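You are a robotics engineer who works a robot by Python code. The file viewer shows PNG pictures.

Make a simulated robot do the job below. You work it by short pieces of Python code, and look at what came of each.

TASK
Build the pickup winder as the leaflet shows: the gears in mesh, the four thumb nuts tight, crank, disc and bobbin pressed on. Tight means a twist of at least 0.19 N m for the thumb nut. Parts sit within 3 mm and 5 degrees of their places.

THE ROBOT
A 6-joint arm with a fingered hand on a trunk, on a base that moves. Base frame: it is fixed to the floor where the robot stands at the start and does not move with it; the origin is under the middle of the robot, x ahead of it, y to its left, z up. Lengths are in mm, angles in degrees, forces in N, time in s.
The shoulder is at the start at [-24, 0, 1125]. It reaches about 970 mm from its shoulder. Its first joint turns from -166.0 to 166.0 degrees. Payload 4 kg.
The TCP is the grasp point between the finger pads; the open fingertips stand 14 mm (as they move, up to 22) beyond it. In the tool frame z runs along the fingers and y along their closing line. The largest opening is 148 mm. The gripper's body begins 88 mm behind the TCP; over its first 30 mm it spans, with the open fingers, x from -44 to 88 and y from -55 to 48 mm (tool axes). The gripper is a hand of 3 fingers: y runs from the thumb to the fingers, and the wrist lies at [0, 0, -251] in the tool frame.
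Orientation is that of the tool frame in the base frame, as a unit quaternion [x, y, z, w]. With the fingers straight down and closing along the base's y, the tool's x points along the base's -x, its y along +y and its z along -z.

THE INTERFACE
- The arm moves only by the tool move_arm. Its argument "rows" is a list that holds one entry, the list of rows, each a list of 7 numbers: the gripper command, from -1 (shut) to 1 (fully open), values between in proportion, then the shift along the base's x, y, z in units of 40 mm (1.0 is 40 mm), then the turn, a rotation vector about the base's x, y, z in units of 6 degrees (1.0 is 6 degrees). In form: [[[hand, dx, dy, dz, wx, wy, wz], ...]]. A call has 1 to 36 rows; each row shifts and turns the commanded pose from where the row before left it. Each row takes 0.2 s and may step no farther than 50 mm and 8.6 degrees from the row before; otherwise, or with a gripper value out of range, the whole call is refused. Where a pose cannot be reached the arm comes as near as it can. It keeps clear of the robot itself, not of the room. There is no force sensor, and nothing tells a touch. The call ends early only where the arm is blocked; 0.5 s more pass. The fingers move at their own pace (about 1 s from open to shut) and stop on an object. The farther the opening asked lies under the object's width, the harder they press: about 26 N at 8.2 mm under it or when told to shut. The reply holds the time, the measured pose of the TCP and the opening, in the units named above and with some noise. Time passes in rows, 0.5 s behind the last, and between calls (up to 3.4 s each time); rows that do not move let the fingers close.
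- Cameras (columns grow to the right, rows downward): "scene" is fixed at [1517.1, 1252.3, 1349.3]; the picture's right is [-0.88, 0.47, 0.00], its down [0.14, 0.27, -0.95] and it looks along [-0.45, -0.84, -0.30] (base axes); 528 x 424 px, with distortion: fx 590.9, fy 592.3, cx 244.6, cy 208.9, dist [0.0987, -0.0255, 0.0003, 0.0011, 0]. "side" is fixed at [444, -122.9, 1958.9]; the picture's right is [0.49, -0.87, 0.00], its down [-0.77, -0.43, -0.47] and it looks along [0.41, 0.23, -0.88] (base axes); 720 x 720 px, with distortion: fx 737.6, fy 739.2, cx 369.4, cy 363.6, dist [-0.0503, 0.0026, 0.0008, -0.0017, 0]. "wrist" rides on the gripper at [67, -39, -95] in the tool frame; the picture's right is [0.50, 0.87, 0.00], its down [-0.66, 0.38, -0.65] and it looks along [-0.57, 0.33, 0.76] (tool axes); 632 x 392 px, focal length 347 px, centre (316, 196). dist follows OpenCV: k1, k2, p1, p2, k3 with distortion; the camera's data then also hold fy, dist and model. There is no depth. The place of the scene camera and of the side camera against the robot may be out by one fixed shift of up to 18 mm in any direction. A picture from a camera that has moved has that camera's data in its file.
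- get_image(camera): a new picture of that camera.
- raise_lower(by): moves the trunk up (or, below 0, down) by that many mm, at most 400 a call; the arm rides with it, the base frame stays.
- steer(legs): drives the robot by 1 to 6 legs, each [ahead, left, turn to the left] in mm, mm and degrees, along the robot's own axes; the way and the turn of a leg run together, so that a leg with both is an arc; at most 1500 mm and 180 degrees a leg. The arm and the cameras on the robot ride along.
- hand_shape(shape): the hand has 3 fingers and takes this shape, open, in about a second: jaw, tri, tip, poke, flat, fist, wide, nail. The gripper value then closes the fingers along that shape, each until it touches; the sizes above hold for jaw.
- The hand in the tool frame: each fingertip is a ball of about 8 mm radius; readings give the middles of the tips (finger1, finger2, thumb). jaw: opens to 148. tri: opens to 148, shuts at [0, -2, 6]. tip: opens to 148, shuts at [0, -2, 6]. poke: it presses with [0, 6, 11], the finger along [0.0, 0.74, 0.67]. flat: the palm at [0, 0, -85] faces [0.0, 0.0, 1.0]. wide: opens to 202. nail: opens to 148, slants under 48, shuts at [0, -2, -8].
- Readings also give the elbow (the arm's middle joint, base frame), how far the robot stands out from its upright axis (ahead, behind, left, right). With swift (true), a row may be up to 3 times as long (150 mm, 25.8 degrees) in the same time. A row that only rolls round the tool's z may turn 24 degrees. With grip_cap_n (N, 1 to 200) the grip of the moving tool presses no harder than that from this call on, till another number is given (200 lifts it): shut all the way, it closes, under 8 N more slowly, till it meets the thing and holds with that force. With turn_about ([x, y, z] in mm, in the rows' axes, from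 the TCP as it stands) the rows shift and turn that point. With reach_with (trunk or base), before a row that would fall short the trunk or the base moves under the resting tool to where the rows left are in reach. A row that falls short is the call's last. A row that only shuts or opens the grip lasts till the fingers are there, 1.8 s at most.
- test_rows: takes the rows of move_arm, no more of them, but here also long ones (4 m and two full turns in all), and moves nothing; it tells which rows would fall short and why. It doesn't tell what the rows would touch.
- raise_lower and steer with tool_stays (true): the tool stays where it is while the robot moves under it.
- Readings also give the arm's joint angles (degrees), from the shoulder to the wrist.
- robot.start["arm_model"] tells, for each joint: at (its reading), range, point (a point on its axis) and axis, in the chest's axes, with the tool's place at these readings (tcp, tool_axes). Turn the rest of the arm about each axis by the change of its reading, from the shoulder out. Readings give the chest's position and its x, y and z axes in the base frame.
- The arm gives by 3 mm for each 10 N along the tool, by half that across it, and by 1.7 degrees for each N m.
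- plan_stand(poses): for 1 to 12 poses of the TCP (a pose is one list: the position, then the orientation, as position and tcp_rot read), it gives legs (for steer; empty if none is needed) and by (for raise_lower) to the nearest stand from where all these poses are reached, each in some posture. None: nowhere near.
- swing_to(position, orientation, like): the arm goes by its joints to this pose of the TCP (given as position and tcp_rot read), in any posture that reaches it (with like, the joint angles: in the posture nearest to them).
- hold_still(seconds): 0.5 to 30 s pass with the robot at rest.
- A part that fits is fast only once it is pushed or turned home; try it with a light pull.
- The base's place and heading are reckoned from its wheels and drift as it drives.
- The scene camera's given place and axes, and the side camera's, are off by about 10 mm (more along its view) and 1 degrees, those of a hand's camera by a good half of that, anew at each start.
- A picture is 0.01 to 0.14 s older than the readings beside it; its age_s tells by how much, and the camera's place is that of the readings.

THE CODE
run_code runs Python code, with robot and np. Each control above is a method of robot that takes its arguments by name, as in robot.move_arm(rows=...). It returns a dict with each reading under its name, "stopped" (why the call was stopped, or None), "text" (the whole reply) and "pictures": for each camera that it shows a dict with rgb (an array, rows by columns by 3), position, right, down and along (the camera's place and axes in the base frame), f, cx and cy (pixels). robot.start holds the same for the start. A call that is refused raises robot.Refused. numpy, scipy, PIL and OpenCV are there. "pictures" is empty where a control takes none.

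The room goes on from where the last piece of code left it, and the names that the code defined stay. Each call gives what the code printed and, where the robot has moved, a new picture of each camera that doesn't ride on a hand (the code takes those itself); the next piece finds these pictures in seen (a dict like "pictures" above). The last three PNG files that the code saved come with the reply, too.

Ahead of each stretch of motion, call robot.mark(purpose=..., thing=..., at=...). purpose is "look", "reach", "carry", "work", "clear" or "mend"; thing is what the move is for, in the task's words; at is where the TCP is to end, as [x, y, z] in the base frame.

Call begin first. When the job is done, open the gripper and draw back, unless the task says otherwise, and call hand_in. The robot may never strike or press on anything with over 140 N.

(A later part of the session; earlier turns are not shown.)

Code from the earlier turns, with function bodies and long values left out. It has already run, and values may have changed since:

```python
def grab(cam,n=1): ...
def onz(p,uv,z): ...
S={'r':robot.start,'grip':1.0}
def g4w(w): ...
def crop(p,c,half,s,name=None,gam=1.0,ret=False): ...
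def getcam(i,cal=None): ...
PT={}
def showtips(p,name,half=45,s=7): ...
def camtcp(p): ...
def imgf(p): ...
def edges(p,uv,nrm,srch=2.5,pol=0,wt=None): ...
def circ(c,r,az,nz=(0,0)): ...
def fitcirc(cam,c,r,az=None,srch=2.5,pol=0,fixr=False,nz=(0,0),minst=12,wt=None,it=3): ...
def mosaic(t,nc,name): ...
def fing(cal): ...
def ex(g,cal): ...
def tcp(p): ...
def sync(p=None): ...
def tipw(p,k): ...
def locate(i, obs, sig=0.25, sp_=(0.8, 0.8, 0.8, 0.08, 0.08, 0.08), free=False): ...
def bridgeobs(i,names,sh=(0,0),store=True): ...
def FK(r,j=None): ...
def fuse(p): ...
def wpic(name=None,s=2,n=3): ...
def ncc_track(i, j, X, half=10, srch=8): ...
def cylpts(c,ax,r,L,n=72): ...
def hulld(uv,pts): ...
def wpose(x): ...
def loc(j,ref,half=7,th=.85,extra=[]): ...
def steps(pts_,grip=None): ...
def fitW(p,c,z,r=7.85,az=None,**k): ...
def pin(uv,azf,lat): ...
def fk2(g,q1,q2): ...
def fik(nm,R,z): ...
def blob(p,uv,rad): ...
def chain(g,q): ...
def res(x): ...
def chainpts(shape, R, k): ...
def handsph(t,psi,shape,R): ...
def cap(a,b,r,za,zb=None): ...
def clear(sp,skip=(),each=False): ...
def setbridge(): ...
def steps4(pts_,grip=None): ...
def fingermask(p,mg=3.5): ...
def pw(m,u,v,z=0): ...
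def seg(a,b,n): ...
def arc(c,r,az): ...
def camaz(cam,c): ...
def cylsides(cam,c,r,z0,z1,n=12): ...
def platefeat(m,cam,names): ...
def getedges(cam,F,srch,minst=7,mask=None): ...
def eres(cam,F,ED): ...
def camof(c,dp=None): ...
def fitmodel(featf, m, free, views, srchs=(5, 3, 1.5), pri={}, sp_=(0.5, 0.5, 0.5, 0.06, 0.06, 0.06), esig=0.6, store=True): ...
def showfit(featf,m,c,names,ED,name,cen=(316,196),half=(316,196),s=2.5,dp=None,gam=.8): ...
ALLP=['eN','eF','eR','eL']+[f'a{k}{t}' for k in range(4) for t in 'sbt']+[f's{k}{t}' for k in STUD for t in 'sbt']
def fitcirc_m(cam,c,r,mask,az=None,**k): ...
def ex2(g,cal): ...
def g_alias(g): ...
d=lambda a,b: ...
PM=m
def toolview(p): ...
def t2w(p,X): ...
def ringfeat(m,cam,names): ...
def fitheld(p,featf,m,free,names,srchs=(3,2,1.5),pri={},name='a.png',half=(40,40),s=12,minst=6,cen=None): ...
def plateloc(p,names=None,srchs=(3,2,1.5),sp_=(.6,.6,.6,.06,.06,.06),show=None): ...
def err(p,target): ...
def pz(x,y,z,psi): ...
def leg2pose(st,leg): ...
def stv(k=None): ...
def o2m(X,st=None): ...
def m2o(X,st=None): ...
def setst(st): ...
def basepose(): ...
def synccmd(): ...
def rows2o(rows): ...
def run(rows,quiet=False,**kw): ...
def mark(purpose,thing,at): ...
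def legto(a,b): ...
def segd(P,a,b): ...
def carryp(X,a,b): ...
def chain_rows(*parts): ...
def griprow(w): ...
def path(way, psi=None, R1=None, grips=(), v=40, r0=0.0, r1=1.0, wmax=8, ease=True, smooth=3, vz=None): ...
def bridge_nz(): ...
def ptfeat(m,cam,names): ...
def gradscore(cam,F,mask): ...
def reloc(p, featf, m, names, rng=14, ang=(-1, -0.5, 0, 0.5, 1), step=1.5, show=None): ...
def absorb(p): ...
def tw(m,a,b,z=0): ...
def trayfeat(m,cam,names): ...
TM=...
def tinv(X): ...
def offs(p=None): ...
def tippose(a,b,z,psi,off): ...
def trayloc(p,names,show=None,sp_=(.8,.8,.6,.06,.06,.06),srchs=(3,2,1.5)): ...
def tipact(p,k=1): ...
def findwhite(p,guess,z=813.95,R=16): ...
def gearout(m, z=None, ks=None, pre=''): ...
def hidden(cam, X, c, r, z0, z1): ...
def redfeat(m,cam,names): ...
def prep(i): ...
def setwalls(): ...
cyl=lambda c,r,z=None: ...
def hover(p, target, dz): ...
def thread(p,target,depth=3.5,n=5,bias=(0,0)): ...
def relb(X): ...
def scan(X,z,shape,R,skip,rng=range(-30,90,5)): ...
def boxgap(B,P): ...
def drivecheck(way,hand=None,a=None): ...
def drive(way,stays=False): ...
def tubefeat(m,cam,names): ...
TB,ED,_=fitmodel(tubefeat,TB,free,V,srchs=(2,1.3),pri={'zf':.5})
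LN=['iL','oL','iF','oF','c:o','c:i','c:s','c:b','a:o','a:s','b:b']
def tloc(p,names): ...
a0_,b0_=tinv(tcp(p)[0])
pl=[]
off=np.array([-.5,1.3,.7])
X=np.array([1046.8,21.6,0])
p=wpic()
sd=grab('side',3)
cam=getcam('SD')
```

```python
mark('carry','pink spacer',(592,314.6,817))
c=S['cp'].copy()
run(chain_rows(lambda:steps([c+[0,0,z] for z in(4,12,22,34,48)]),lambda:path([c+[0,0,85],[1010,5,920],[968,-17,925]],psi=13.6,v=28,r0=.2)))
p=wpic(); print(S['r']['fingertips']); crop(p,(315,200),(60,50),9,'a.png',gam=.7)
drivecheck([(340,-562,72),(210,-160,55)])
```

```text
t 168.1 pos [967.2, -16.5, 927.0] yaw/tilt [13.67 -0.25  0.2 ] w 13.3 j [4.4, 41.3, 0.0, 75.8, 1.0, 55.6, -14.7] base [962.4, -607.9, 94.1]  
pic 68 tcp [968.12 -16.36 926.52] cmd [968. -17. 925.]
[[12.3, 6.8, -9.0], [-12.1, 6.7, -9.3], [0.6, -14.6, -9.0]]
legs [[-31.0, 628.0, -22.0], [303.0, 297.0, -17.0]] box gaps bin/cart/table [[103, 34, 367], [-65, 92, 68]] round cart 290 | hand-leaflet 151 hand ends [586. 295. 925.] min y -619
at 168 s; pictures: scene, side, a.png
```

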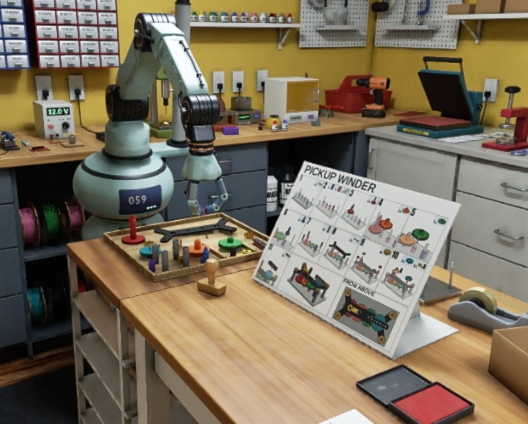

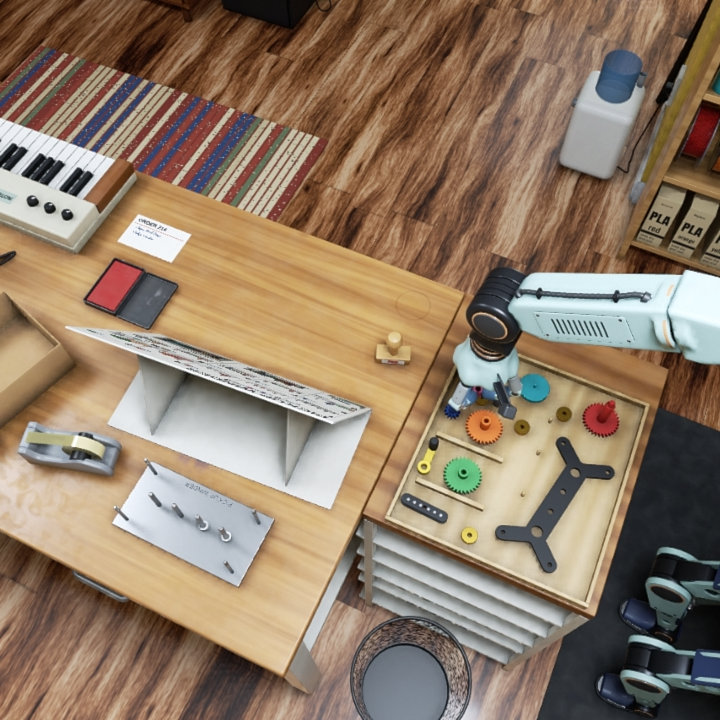

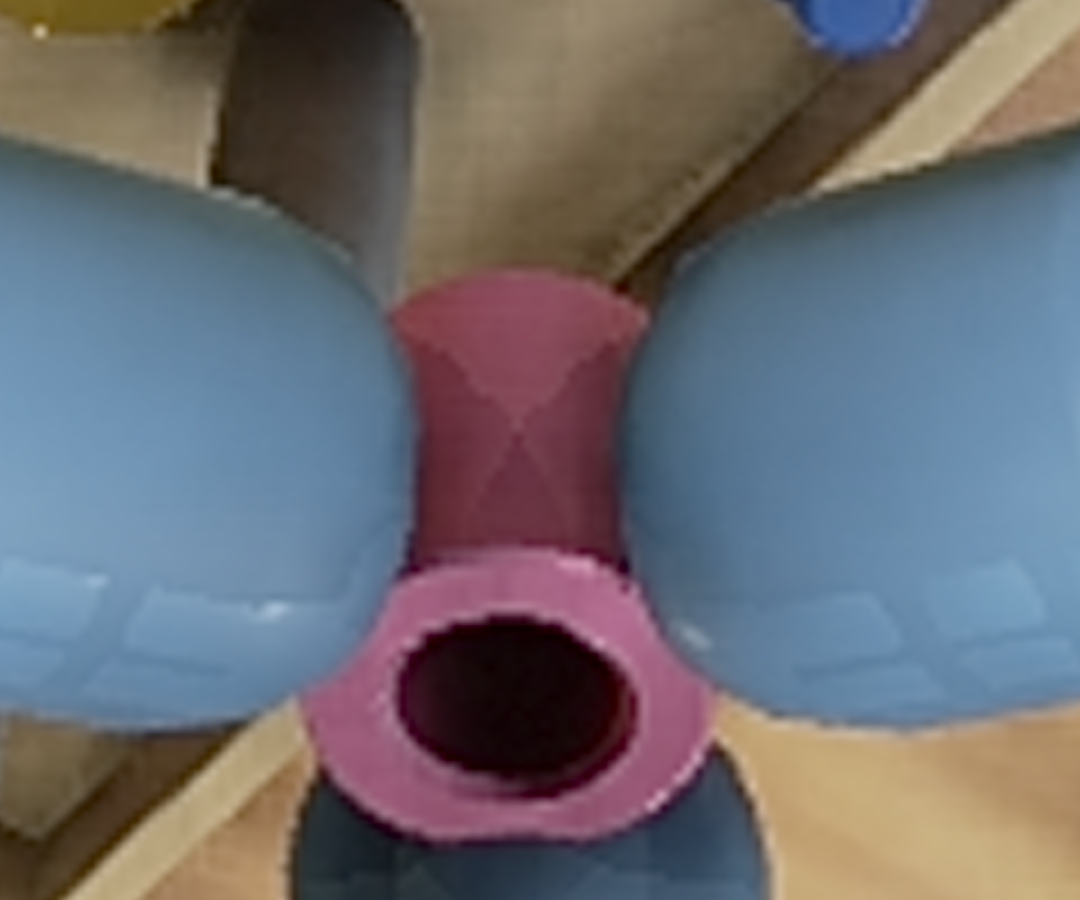

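```python
drive([(340,-562,70),(208,-160,54)])
p=wpic()
ALLP=[n for n in ALLP if n not in('a0b','a1b')]
reloc(p,platefeat,PM,ALLP,rng=12,show='a.png')
def ringfeat2(m,cam,names):
    c=np.array([m['x'],m['y'],m['z']]); az,d=camaz(cam,c); F={}; nz=(m.get('tx',0),m.get('ty',0)); ax=np.array([-nz[0],-nz[1],1.]); cb=c-ax*m['H']
    A=lambda c,r,a:(circ(c,r,az+a,nz),circ(c,r,az+a+1,nz)); o=np.degrees(np.arccos(m['r']/d))
    for n in names:
        if n=='topnear': F[n]=A(c-[0,0,.2],m['r']-.1,np.linspace(-25,25,7))
        if n=='topfar': F[n]=A(c-[0,0,.2],m['r']-.1,np.r_[np.linspace(105,150,6),-np.linspace(105,150,6)])
        if n=='top': F[n]=A(c-[0,0,.2],m['r']-.1,np.arange(0,360,10.))
        if n=='bot': F[n]=A(cb+[0,0,.3],m['r'],np.linspace(-m.get('ba',35),m.get('ba',35),15))
        if n=='hole': F[n]=A(c-[0,0,.6],m['ri'],np.r_[np.linspace(100,260,12),np.linspace(-50,50,8)])
        if n=='sides':
            q=[seg(circ(cb+ax*1.5,m['r'],np.array(az+sg*o)),circ(cb+ax*m['sl'],m['r'],np.array(az+sg*o)),10) for sg in(1,-1)]; F[n]=(np.vstack([a[0] for a in q]),np.vstack([a[1] for a in q]))
    return F
HP=dict(x=.8,y=.5,z=11.,r=7.95,ri=4.35,H=17.2,tx=0,ty=0)
HP=fitheld(p,ringfeat2,HP,['x','y','z','tx','ty'],['topnear','topfar','bot','hole'],pri={'z':.3,'tx':.03,'ty':.03},name='b.png',half=(30,38),s=12)
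```

```text
legs [[-42.0, 629.0, -24.0], [294.0, 306.0, -16.0]] box gaps bin/cart/table [[104, 35, 365], [-65, 89, 71]] round cart 292 | hand-leaflet 147 hand ends [591. 289. 925.] min y -621
t 176.8 pos [602.4, 291.0, 927.8] yaw/tilt [-25.07  -0.22   0.05] w 13.1 j [4.2, 41.2, 0.0, 75.8, 0.5, 55.6, -14.3] base [231.1, -166.8, 55.0]  
base [ 232.37 -166.03   55.  ] cp [603.65 291.79 927.8 ] psi cmd [-25.07   0.     0.  ]
pic 69 tcp [604.12 291.66 928.19] cmd [603.65 291.79 927.8 ]
69 n 381 med 0.24 dp [-0.21  1.21 -0.71 -0.11  0.14 -0.49]
69 n 373 med 0.22 dp [ 0.    0.01 -0.71 -0.11  0.14 -0.  ]
st [-0.41 -2.45  0.01] base [ 230.73 -169.37   55.01] tcp [602.17 288.2  927.26] cmd [601.93 288.51 927.8 ]
held {'x': 1.29, 'y': 0.21, 'z': 11.71, 'tx': -0.01, 'ty': -0.01} n 54 med 0.17
at 177 s; pictures: scene, side, a.png, b.png
```

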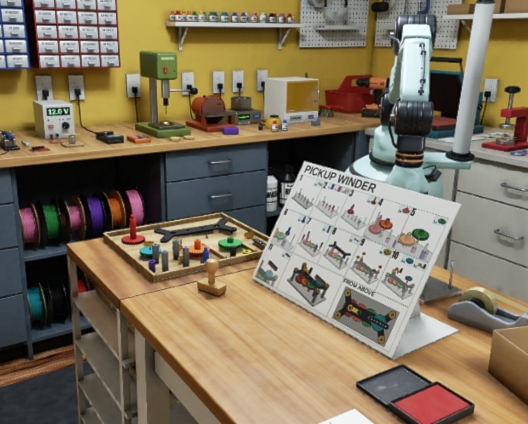

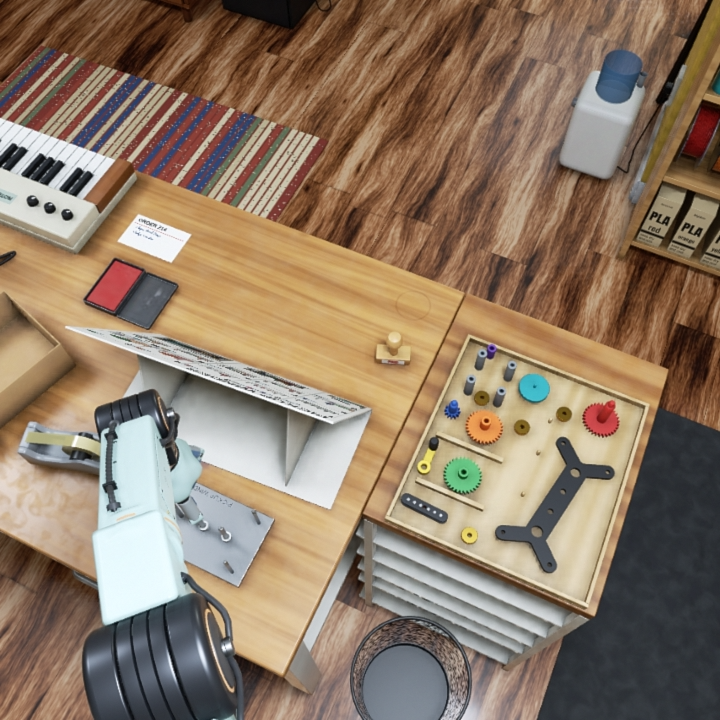

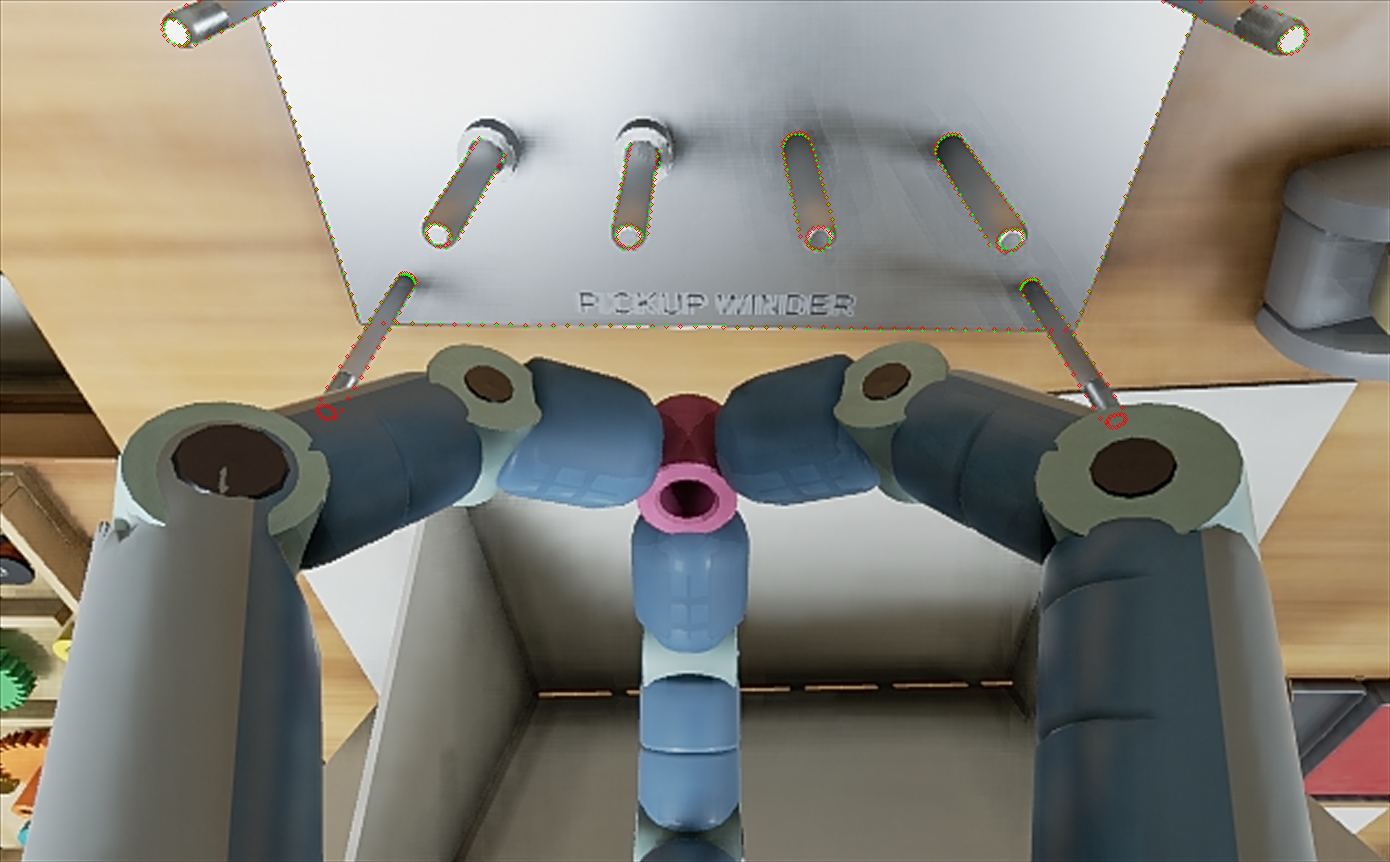

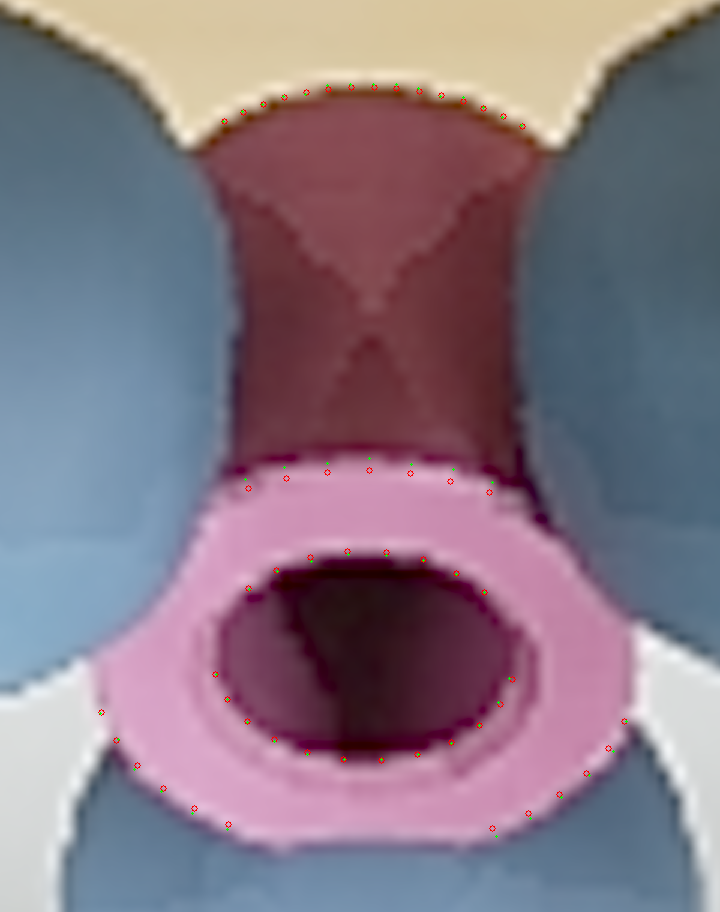

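```python
def bottom(m): return np.array([m['x']+m.get('tx',0)*m['H'],m['y']+m.get('ty',0)*m['H'],m['z']-m['H']])
HOLD=bottom(HP); print(HOLD)
S['cp']=tcp(p)[0].copy()
A2=pw(PM,21,0,PM['h2'])
g=hover(p,A2,4.5); run(path([[g[0],g[1],g[2]+22],g],v=16,psi=-25.4))
p=wpic(); plateloc(p); e=err(p,A2); crop(p,(314,195),(45,45),10,'a.png',gam=.6)
```

```text
[ 1.09 -0.03 -5.49]
t 178.4 pos [591.2, 319.8, 879.1] yaw/tilt [-25.07  -0.36  -0.04] w 13.1 j [1.7, 47.8, 0.0, 71.7, 0.1, 53.2, -11.6] base [231.0, -166.4, 55.0]  
pic 70 tcp [590.51 316.97 877.85] cmd [591.03 315.1  876.69]
70 n 201 med 0.22 dp [-0.19  0.3   0.29 -0.02  0.04  0.01]
tcp [590.26 317.25 878.08] to go [ 0.76 -2.14 -5.89]
at 178 s; pictures: scene, side, a.png
```

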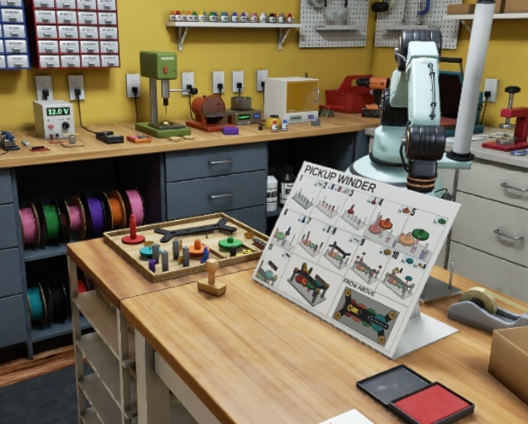

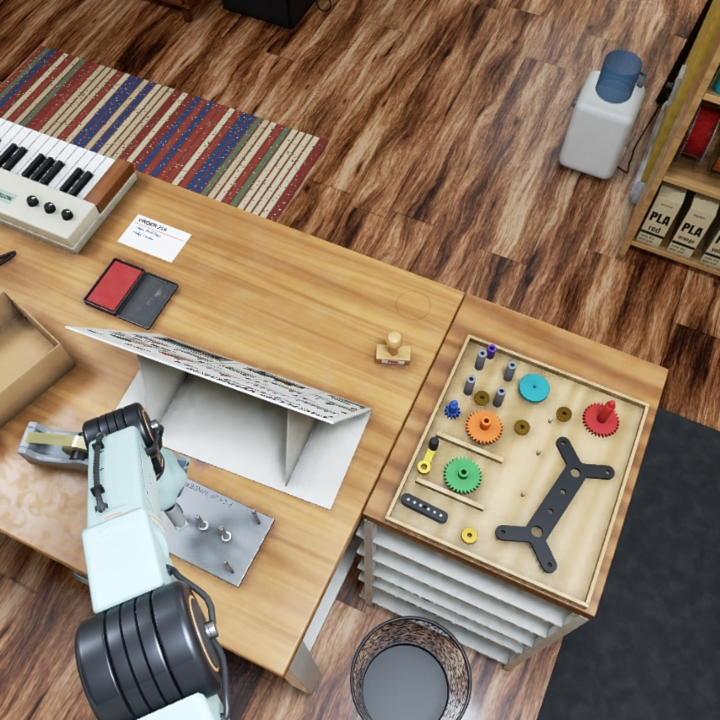

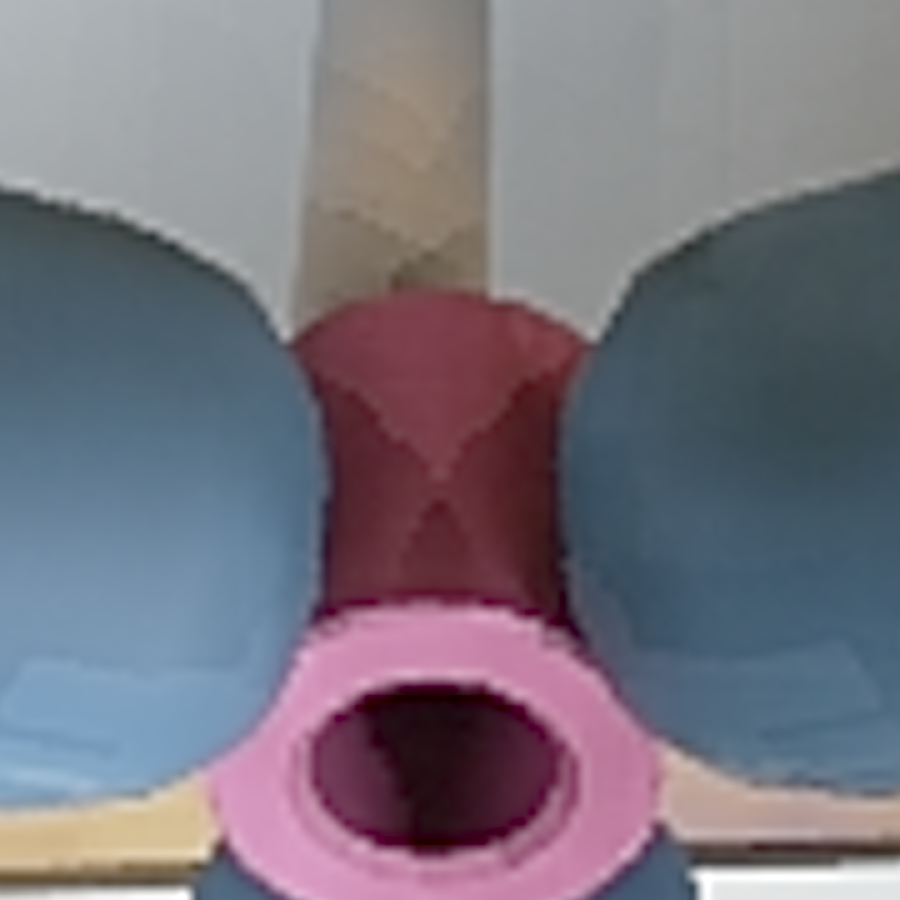

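```python
def thread(p,target,depth=3.5,n=5,gain=.68):
    e=np.array(target)-t2w(p,HOLD); c=S['cp']+[e[0]*gain,e[1]*gain,0]; D=-e[2]+depth
    run(steps([c-[0,0,D*s] for s in np.linspace(0,1,n+1)[1:]-np.r_[.07,np.zeros(n-1)]]))
thread(p,A2,depth=4.5)
p=wpic(); plateloc(p); e=err(p,A2); crop(p,(314,195),(45,45),10,'a.png',gam=.6)
m=fitheld(p,ringfeat2,HP,['x','y','z','tx','ty'],['topnear','topfar','bot','hole'],pri={'z':.3,'tx':.05,'ty':.05},name=None)
if e[2]>3 and np.linalg.norm(bottom(m)-bottom(HP))<1.5:
    g=hover(p,pw(PM,21,0,0),0); run(path([[S['cp'][0]+.5*e[0],S['cp'][1]+.5*e[1],g[2]]],v=11))
    p=wpic('b.png'); plateloc(p); err(p,pw(PM,21,0,0))
```

```text
t 179.7 pos [591.3, 317.3, 865.6] yaw/tilt [-25.65  -0.34   0.08] w 13.1 j [1.9, 48.5, 0.0, 72.3, 0.2, 51.9, -11.3] base [231.0, -166.4, 55.0]  
pic 71 tcp [590.91 314.15 866.  ] cmd [591.55 313.64 866.3 ]
71 n 174 med 0.28 dp [ 0.12  0.36  0.83 -0.02  0.02  0.01]
tcp [590.99 314.49 866.8 ] to go [0.04 0.62 5.39]
held {'x': 0.76, 'y': -0.08, 'z': 12.29, 'tx': -0.01, 'ty': -0.0} n 54 med 0.22
t 181.6 pos [592.5, 317.6, 817.1] yaw/tilt [-25.65  -0.34   0.08] w 13.0 j [1.9, 53.6, 0.0, 71.3, 0.2, 47.8, -11.3] base [231.0, -166.4, 55.0]  
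pic 72 tcp [591.59 314.35 816.2 ] cmd [591.57 313.96 815.99]
72 n 96 med 0.18 dp [-0.29  0.22  0.09  0.04  0.02 -0.01]
tcp [591.28 314.63 816.27] to go [-0.25  0.48  0.21]
at 182 s; pictures: scene, side, a.png, b.png
```

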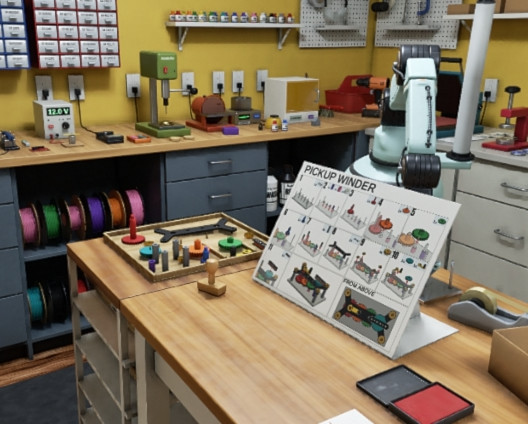

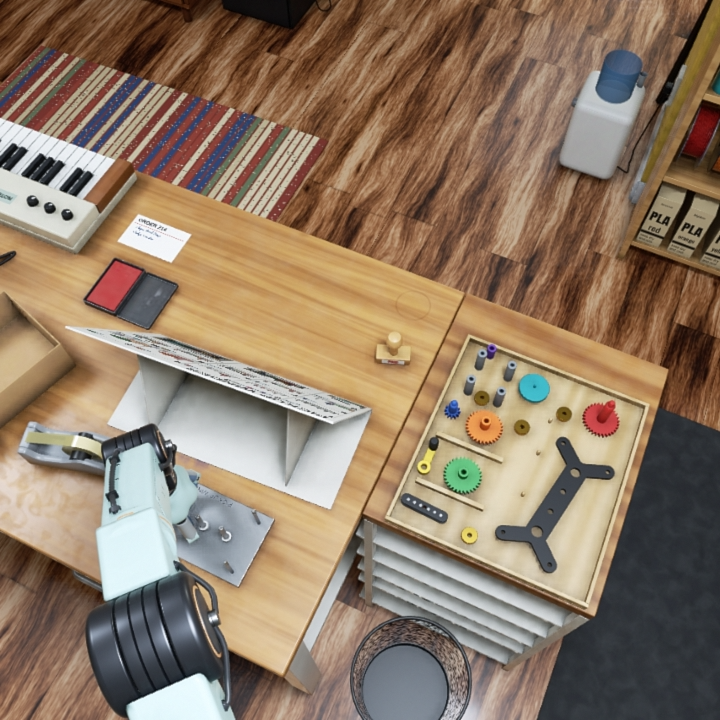

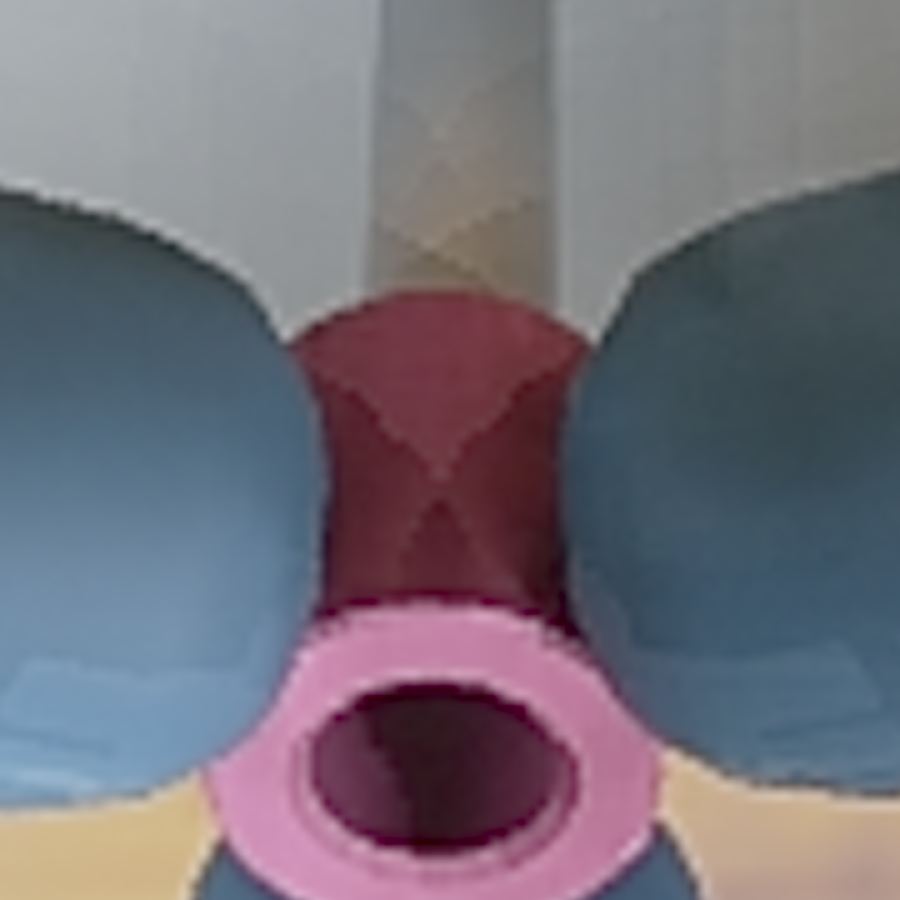

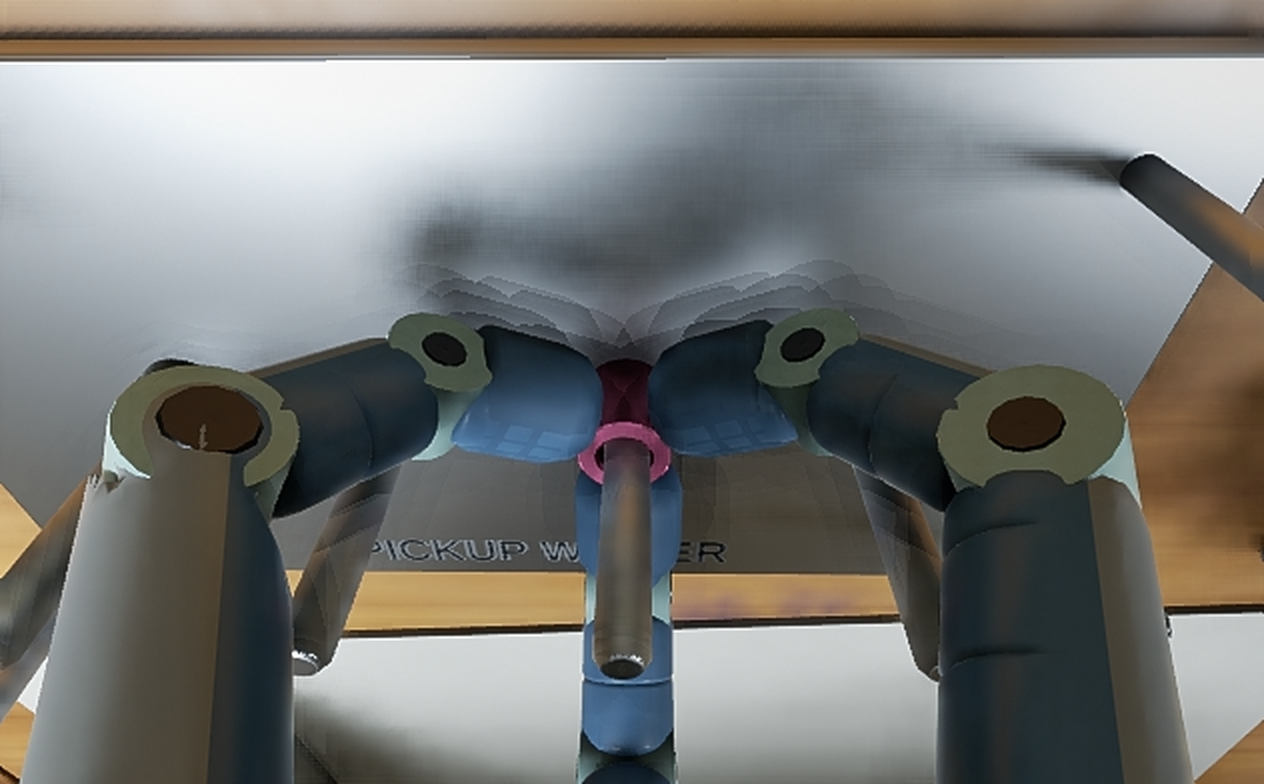

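```python
c=S['cp'].copy()
mark('clear','pink spacer',(605,295,925))
run(chain_rows(lambda:griprow(23),lambda:path([[c[0],c[1],885],[c[0],c[1],903],[605,295,925]],psi=20,r0=.55,v=32)))
p=wpic('b.png'); plateloc(p)
mark('reach','purple spacer',(1108,8,822))
drive([(335,-565,70),(975,-608,94)])
p=wpic()
TN=['iL','oL','iF','oF','nut2','orange','green','crank ring']+[k+':'+w for k in('a','b','c','d','purple') for w in'oi']
reloc(p,tubefeat,TB,TN,rng=10,show='a.png')
```

```text
t 185.1 pos [605.5, 298.6, 926.6] yaw/tilt [20.04 -0.23 -0.04] w 22.5 j [4.0, 42.4, 0.0, 73.7, 0.5, 56.4, -59.2] base [231.0, -166.4, 55.0]  
pic 73 tcp [605.16 295.82 925.73] cmd [605. 295. 925.]
73 n 247 med 0.27 dp [-0.59  0.03 -0.1  -0.07  0.04  0.03]
legs [[-304.0, -276.0, 15.0], [47.0, -644.0, 24.0]] box gaps bin/cart/table [[-71, 89, 99], [106, 36, 369]] round cart 294 | hand-leaflet 132 hand ends [974. -12. 925.] min y -624
t 193.6 pos [954.9, -1.3, 925.3] yaw/tilt [60.67 -0.2  -0.12] w 22.5 j [3.9, 42.4, 0.0, 73.8, 0.4, 56.4, -59.1] base [970.1, -594.0, 95.8]  
base [ 969.82 -596.41   95.81] cp [954.49  -3.71 925.3 ] psi cmd [60.68 -0.    0.  ]
pic 74 tcp [953.51  -4.05 925.52] cmd [954.49  -3.71 925.3 ]
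74 n 450 med 0.34 dp [ 1.57 -0.42 -0.47  0.14  0.28  0.01]
74 n 439 med 0.33 dp [ 0.02 -0.03 -0.47  0.15  0.28  0.  ]
st [ 0.15 -5.38  0.02] base [ 970.45 -599.33   95.82] tcp [953.62  -6.75 925.27] cmd [955.05  -6.63 925.3 ]
at 194 s; pictures: scene, side, b.png, a.png
```

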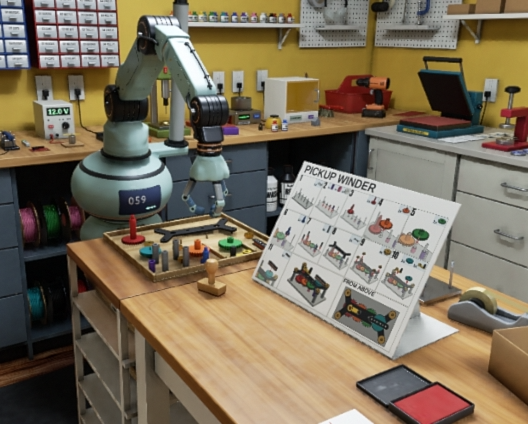

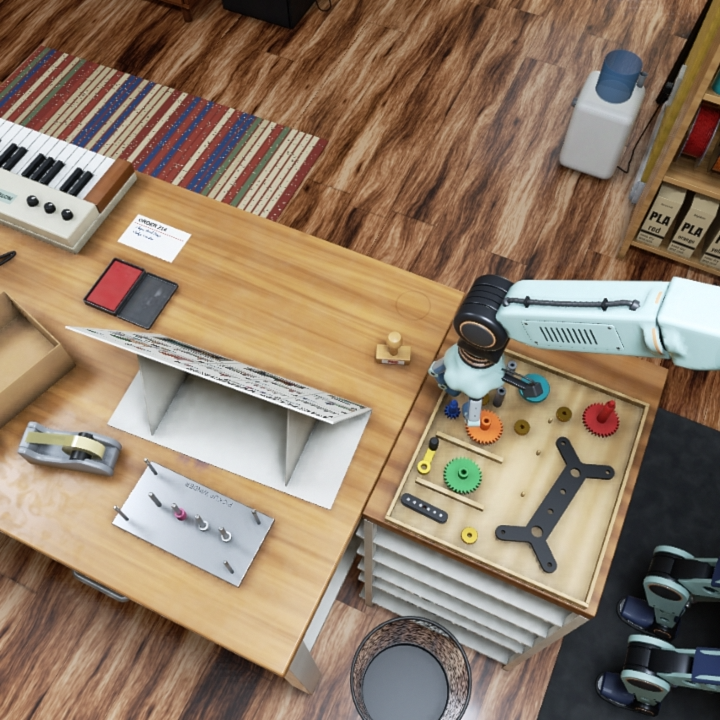

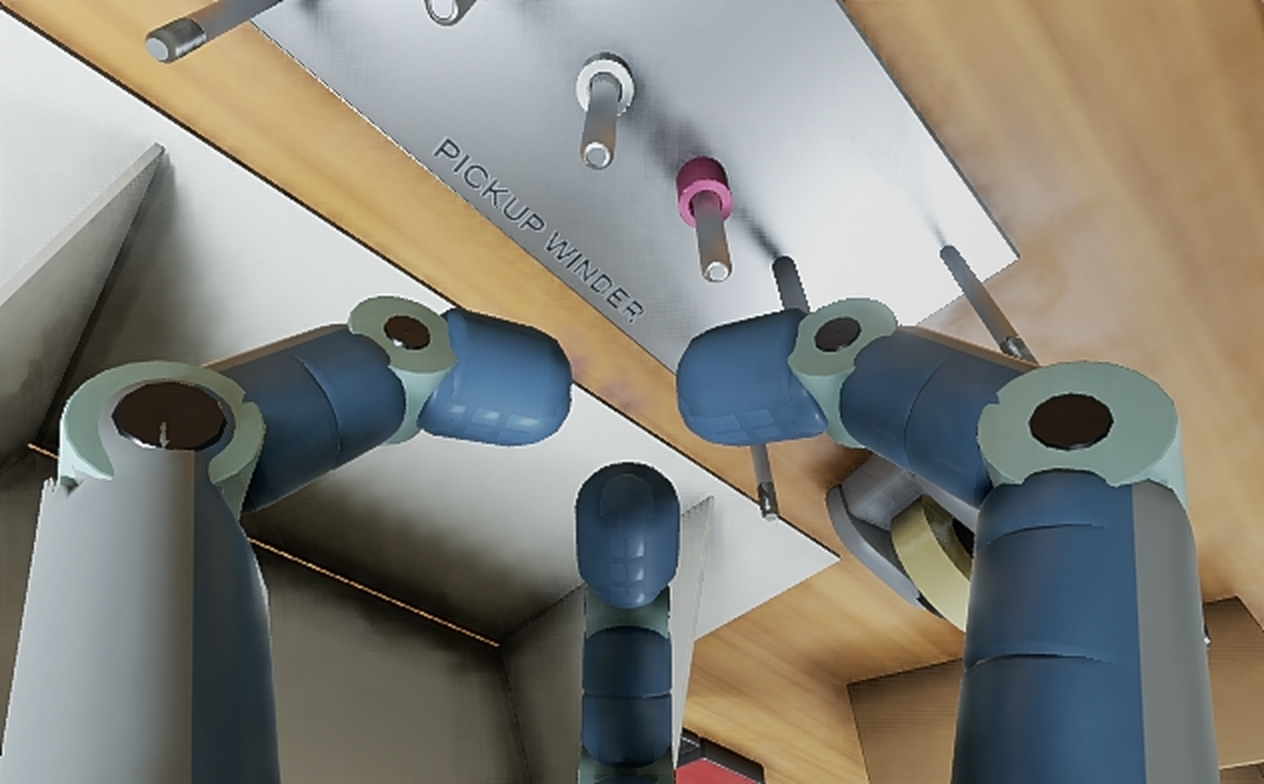

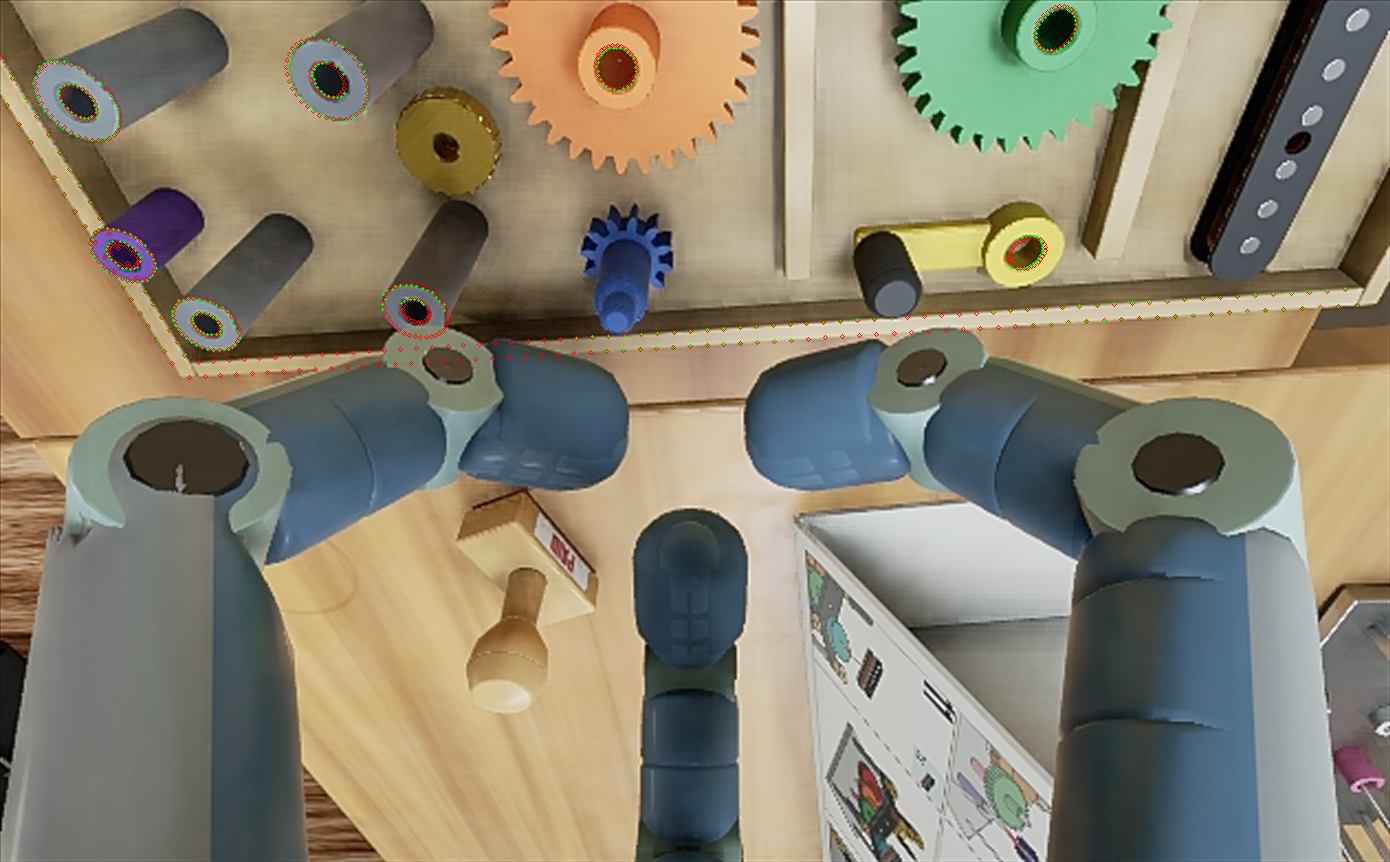

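```python
S['cp']=tcp(p)[0].copy(); X=PT['purple top']
print(clear(handsph([X[0],X[1],821],65,'nail',19),('purple',),each=True))
run(path([[1085,5,910],[X[0]-.6,X[1]-.4,875],[X[0]-.6,X[1]-.4,864]],psi=65,v=32,r1=.7))
p=wpic('a.png'); PN=['iL','oL','iF','oF','purple:o','purple:i','purple:s','purple:b','a:o','a:s','a:b','b:o','b:b','b:s','c:b','c:s']; tloc(p,PN)
```

```text
{'wallF': np.float64(1.4), 'post a': np.float64(5.7), 'post b': np.float64(5.8), 'wallL': np.float64(8.7)}
t 195.6 pos [1108.0, 13.2, 863.9] yaw/tilt [65.09 -0.17 -0.38] w 22.5 j [17.7, 52.6, 0.0, 64.8, 2.3, 55.6, -78.2] base [970.0, -594.0, 95.8]  
pic 75 tcp [1107.57    8.54  864.2 ] cmd [1107.7     7.84  864.  ]
75 n 229 med 0.18 dp [-2.16  0.49 -0.77 -0.02  0.02 -0.04]
tcp [1105.43    8.99  863.4 ] off [-2.28  1.15 -0.6 ]
at 196 s; pictures: scene, side, a.png
```

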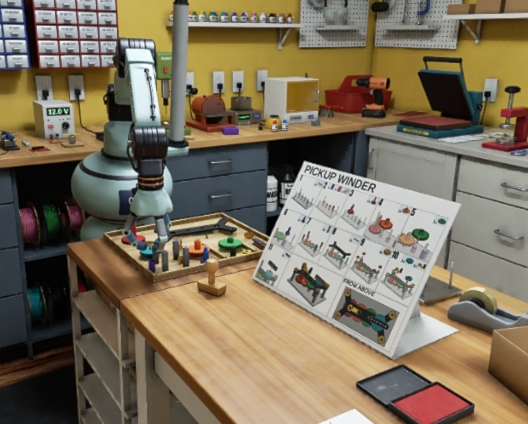

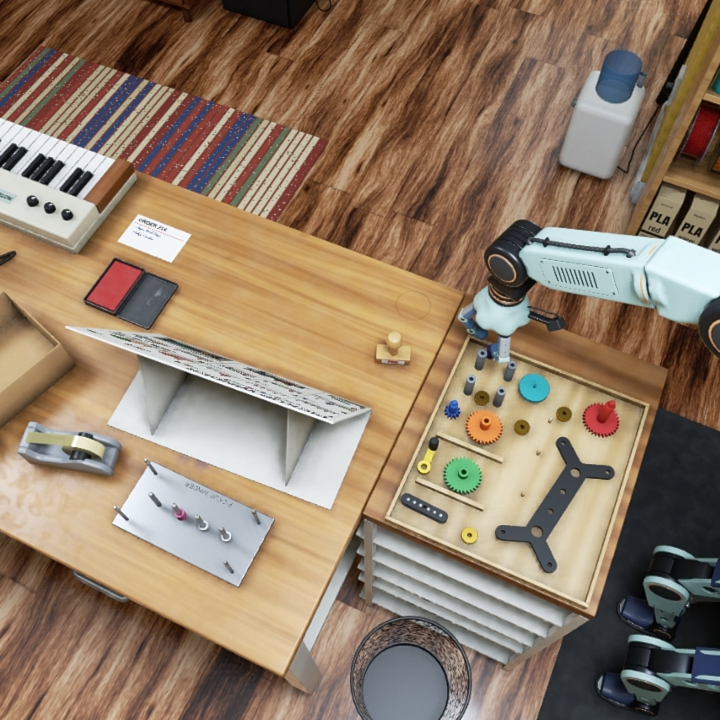

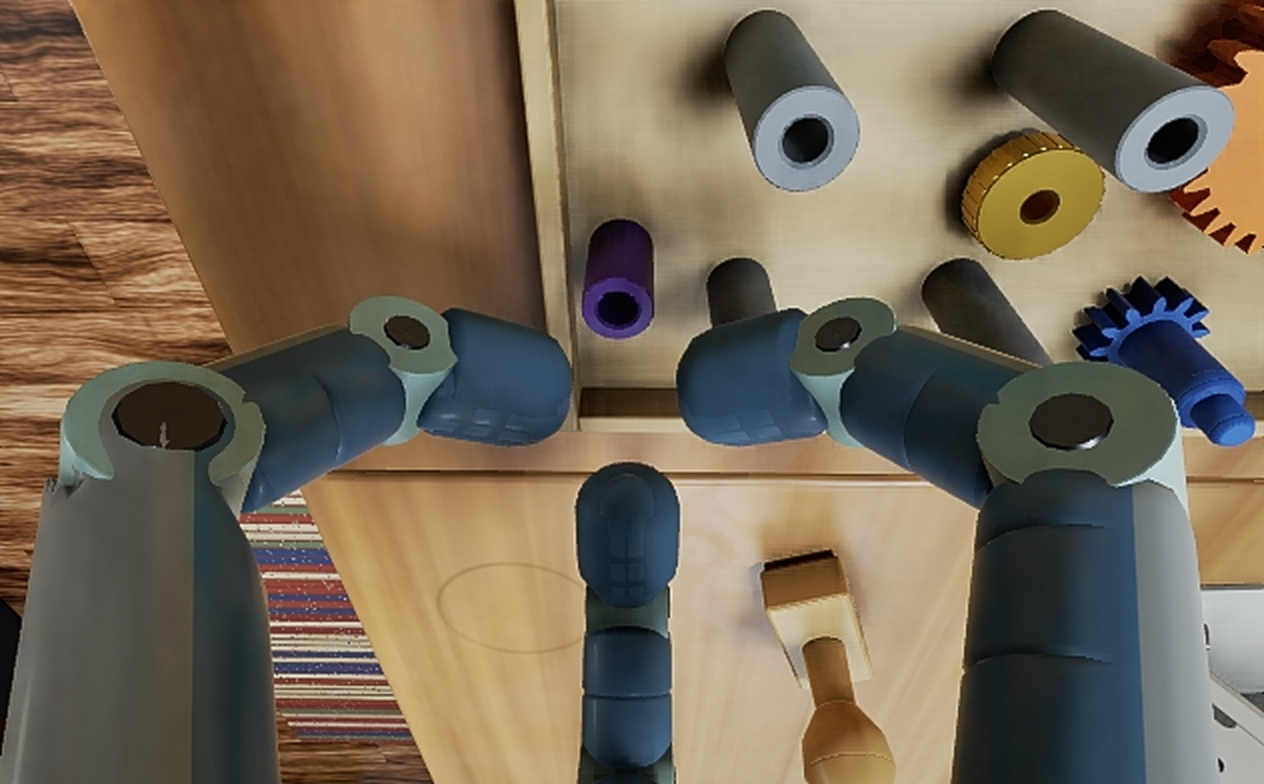

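```python
absorb(p); off=offs(); e=X-tcp(p)[0]; c=S['cp']+[.8*e[0],.8*e[1],0]
run(steps([[c[0],c[1],z] for z in(859,850,840,831,824,820.8)]))
p=wpic(); tloc(p,PN); e=X-tcp(p)[0]; print(e); crop(p,(315,205),(70,55),9,'a.png',gam=.7)
if np.hypot(*e[:2])<2:
    run(griprow(None),grip_cap_n=6); print(S['r']['fingertips'])
    mark('carry','purple spacer',(588.6,356.4,826)); c=S['cp'].copy()
    run(chain_rows(lambda:steps([c+[0,0,z] for z in(4,12,22,34,48)]),lambda:path([c+[0,0,85],[1060,5,925],[965,5,932]],psi=75,v=30,r0=.15)))
    p=wpic(); print(S['r']['fingertips']); crop(p,(315,195),(60,55),9,'b.png',gam=.7)
    drivecheck([(338,-565,70),(205,-125,55)])
```

```text
t 197.1 pos [1111.2, 11.7, 822.3] yaw/tilt [65.09 -0.17 -0.38] w 22.5 j [17.8, 56.7, 0.0, 64.2, 2.4, 52.1, -78.5] base [970.0, -594.0, 95.8]  
pic 76 tcp [1108.54    7.51  821.43] cmd [1107.91    7.73  820.8 ]
76 n 180 med 0.26 dp [ 0.27  0.46 -0.54 -0.02  0.03 -0.04]
tcp [1108.82    7.94  820.87] off [0.92 0.21 0.07]
[-0.52  0.3  12.39]
t 198.3 pos [1111.1, 11.5, 822.4] yaw/tilt [65.09 -0.17 -0.38] w 13.5 j [17.8, 56.7, 0.0, 64.3, 2.4, 52.0, -78.5] base [970.0, -594.0, 95.8]  
[[10.8, 7.7, -9.1], [-10.9, 7.1, -8.9], [-0.2, -13.9, -7.9]]
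t 201.5 pos [966.5, 13.0, 932.5] yaw/tilt [75.21 -0.2  -0.3 ] w 12.3 j [5.1, 44.1, 0.0, 69.2, 0.4, 59.2, -74.8] base [970.0, -594.0, 95.8]  
pic 77 tcp [963.83   8.   932.05] cmd [965.   5. 932.]
[[10.7, 6.5, -9.4], [-11.6, 6.0, -8.9], [-0.2, -13.9, -7.9]]
legs [[-45.0, 634.0, -26.0], [330.0, 322.0, -15.0]] box gaps bin/cart/table [[106, 32, 368], [-67, 90, 42]] round cart 289 | hand-leaflet 134 hand ends [597. 334. 932.] min y -619
at 202 s; pictures: scene, side, a.png, b.png
```

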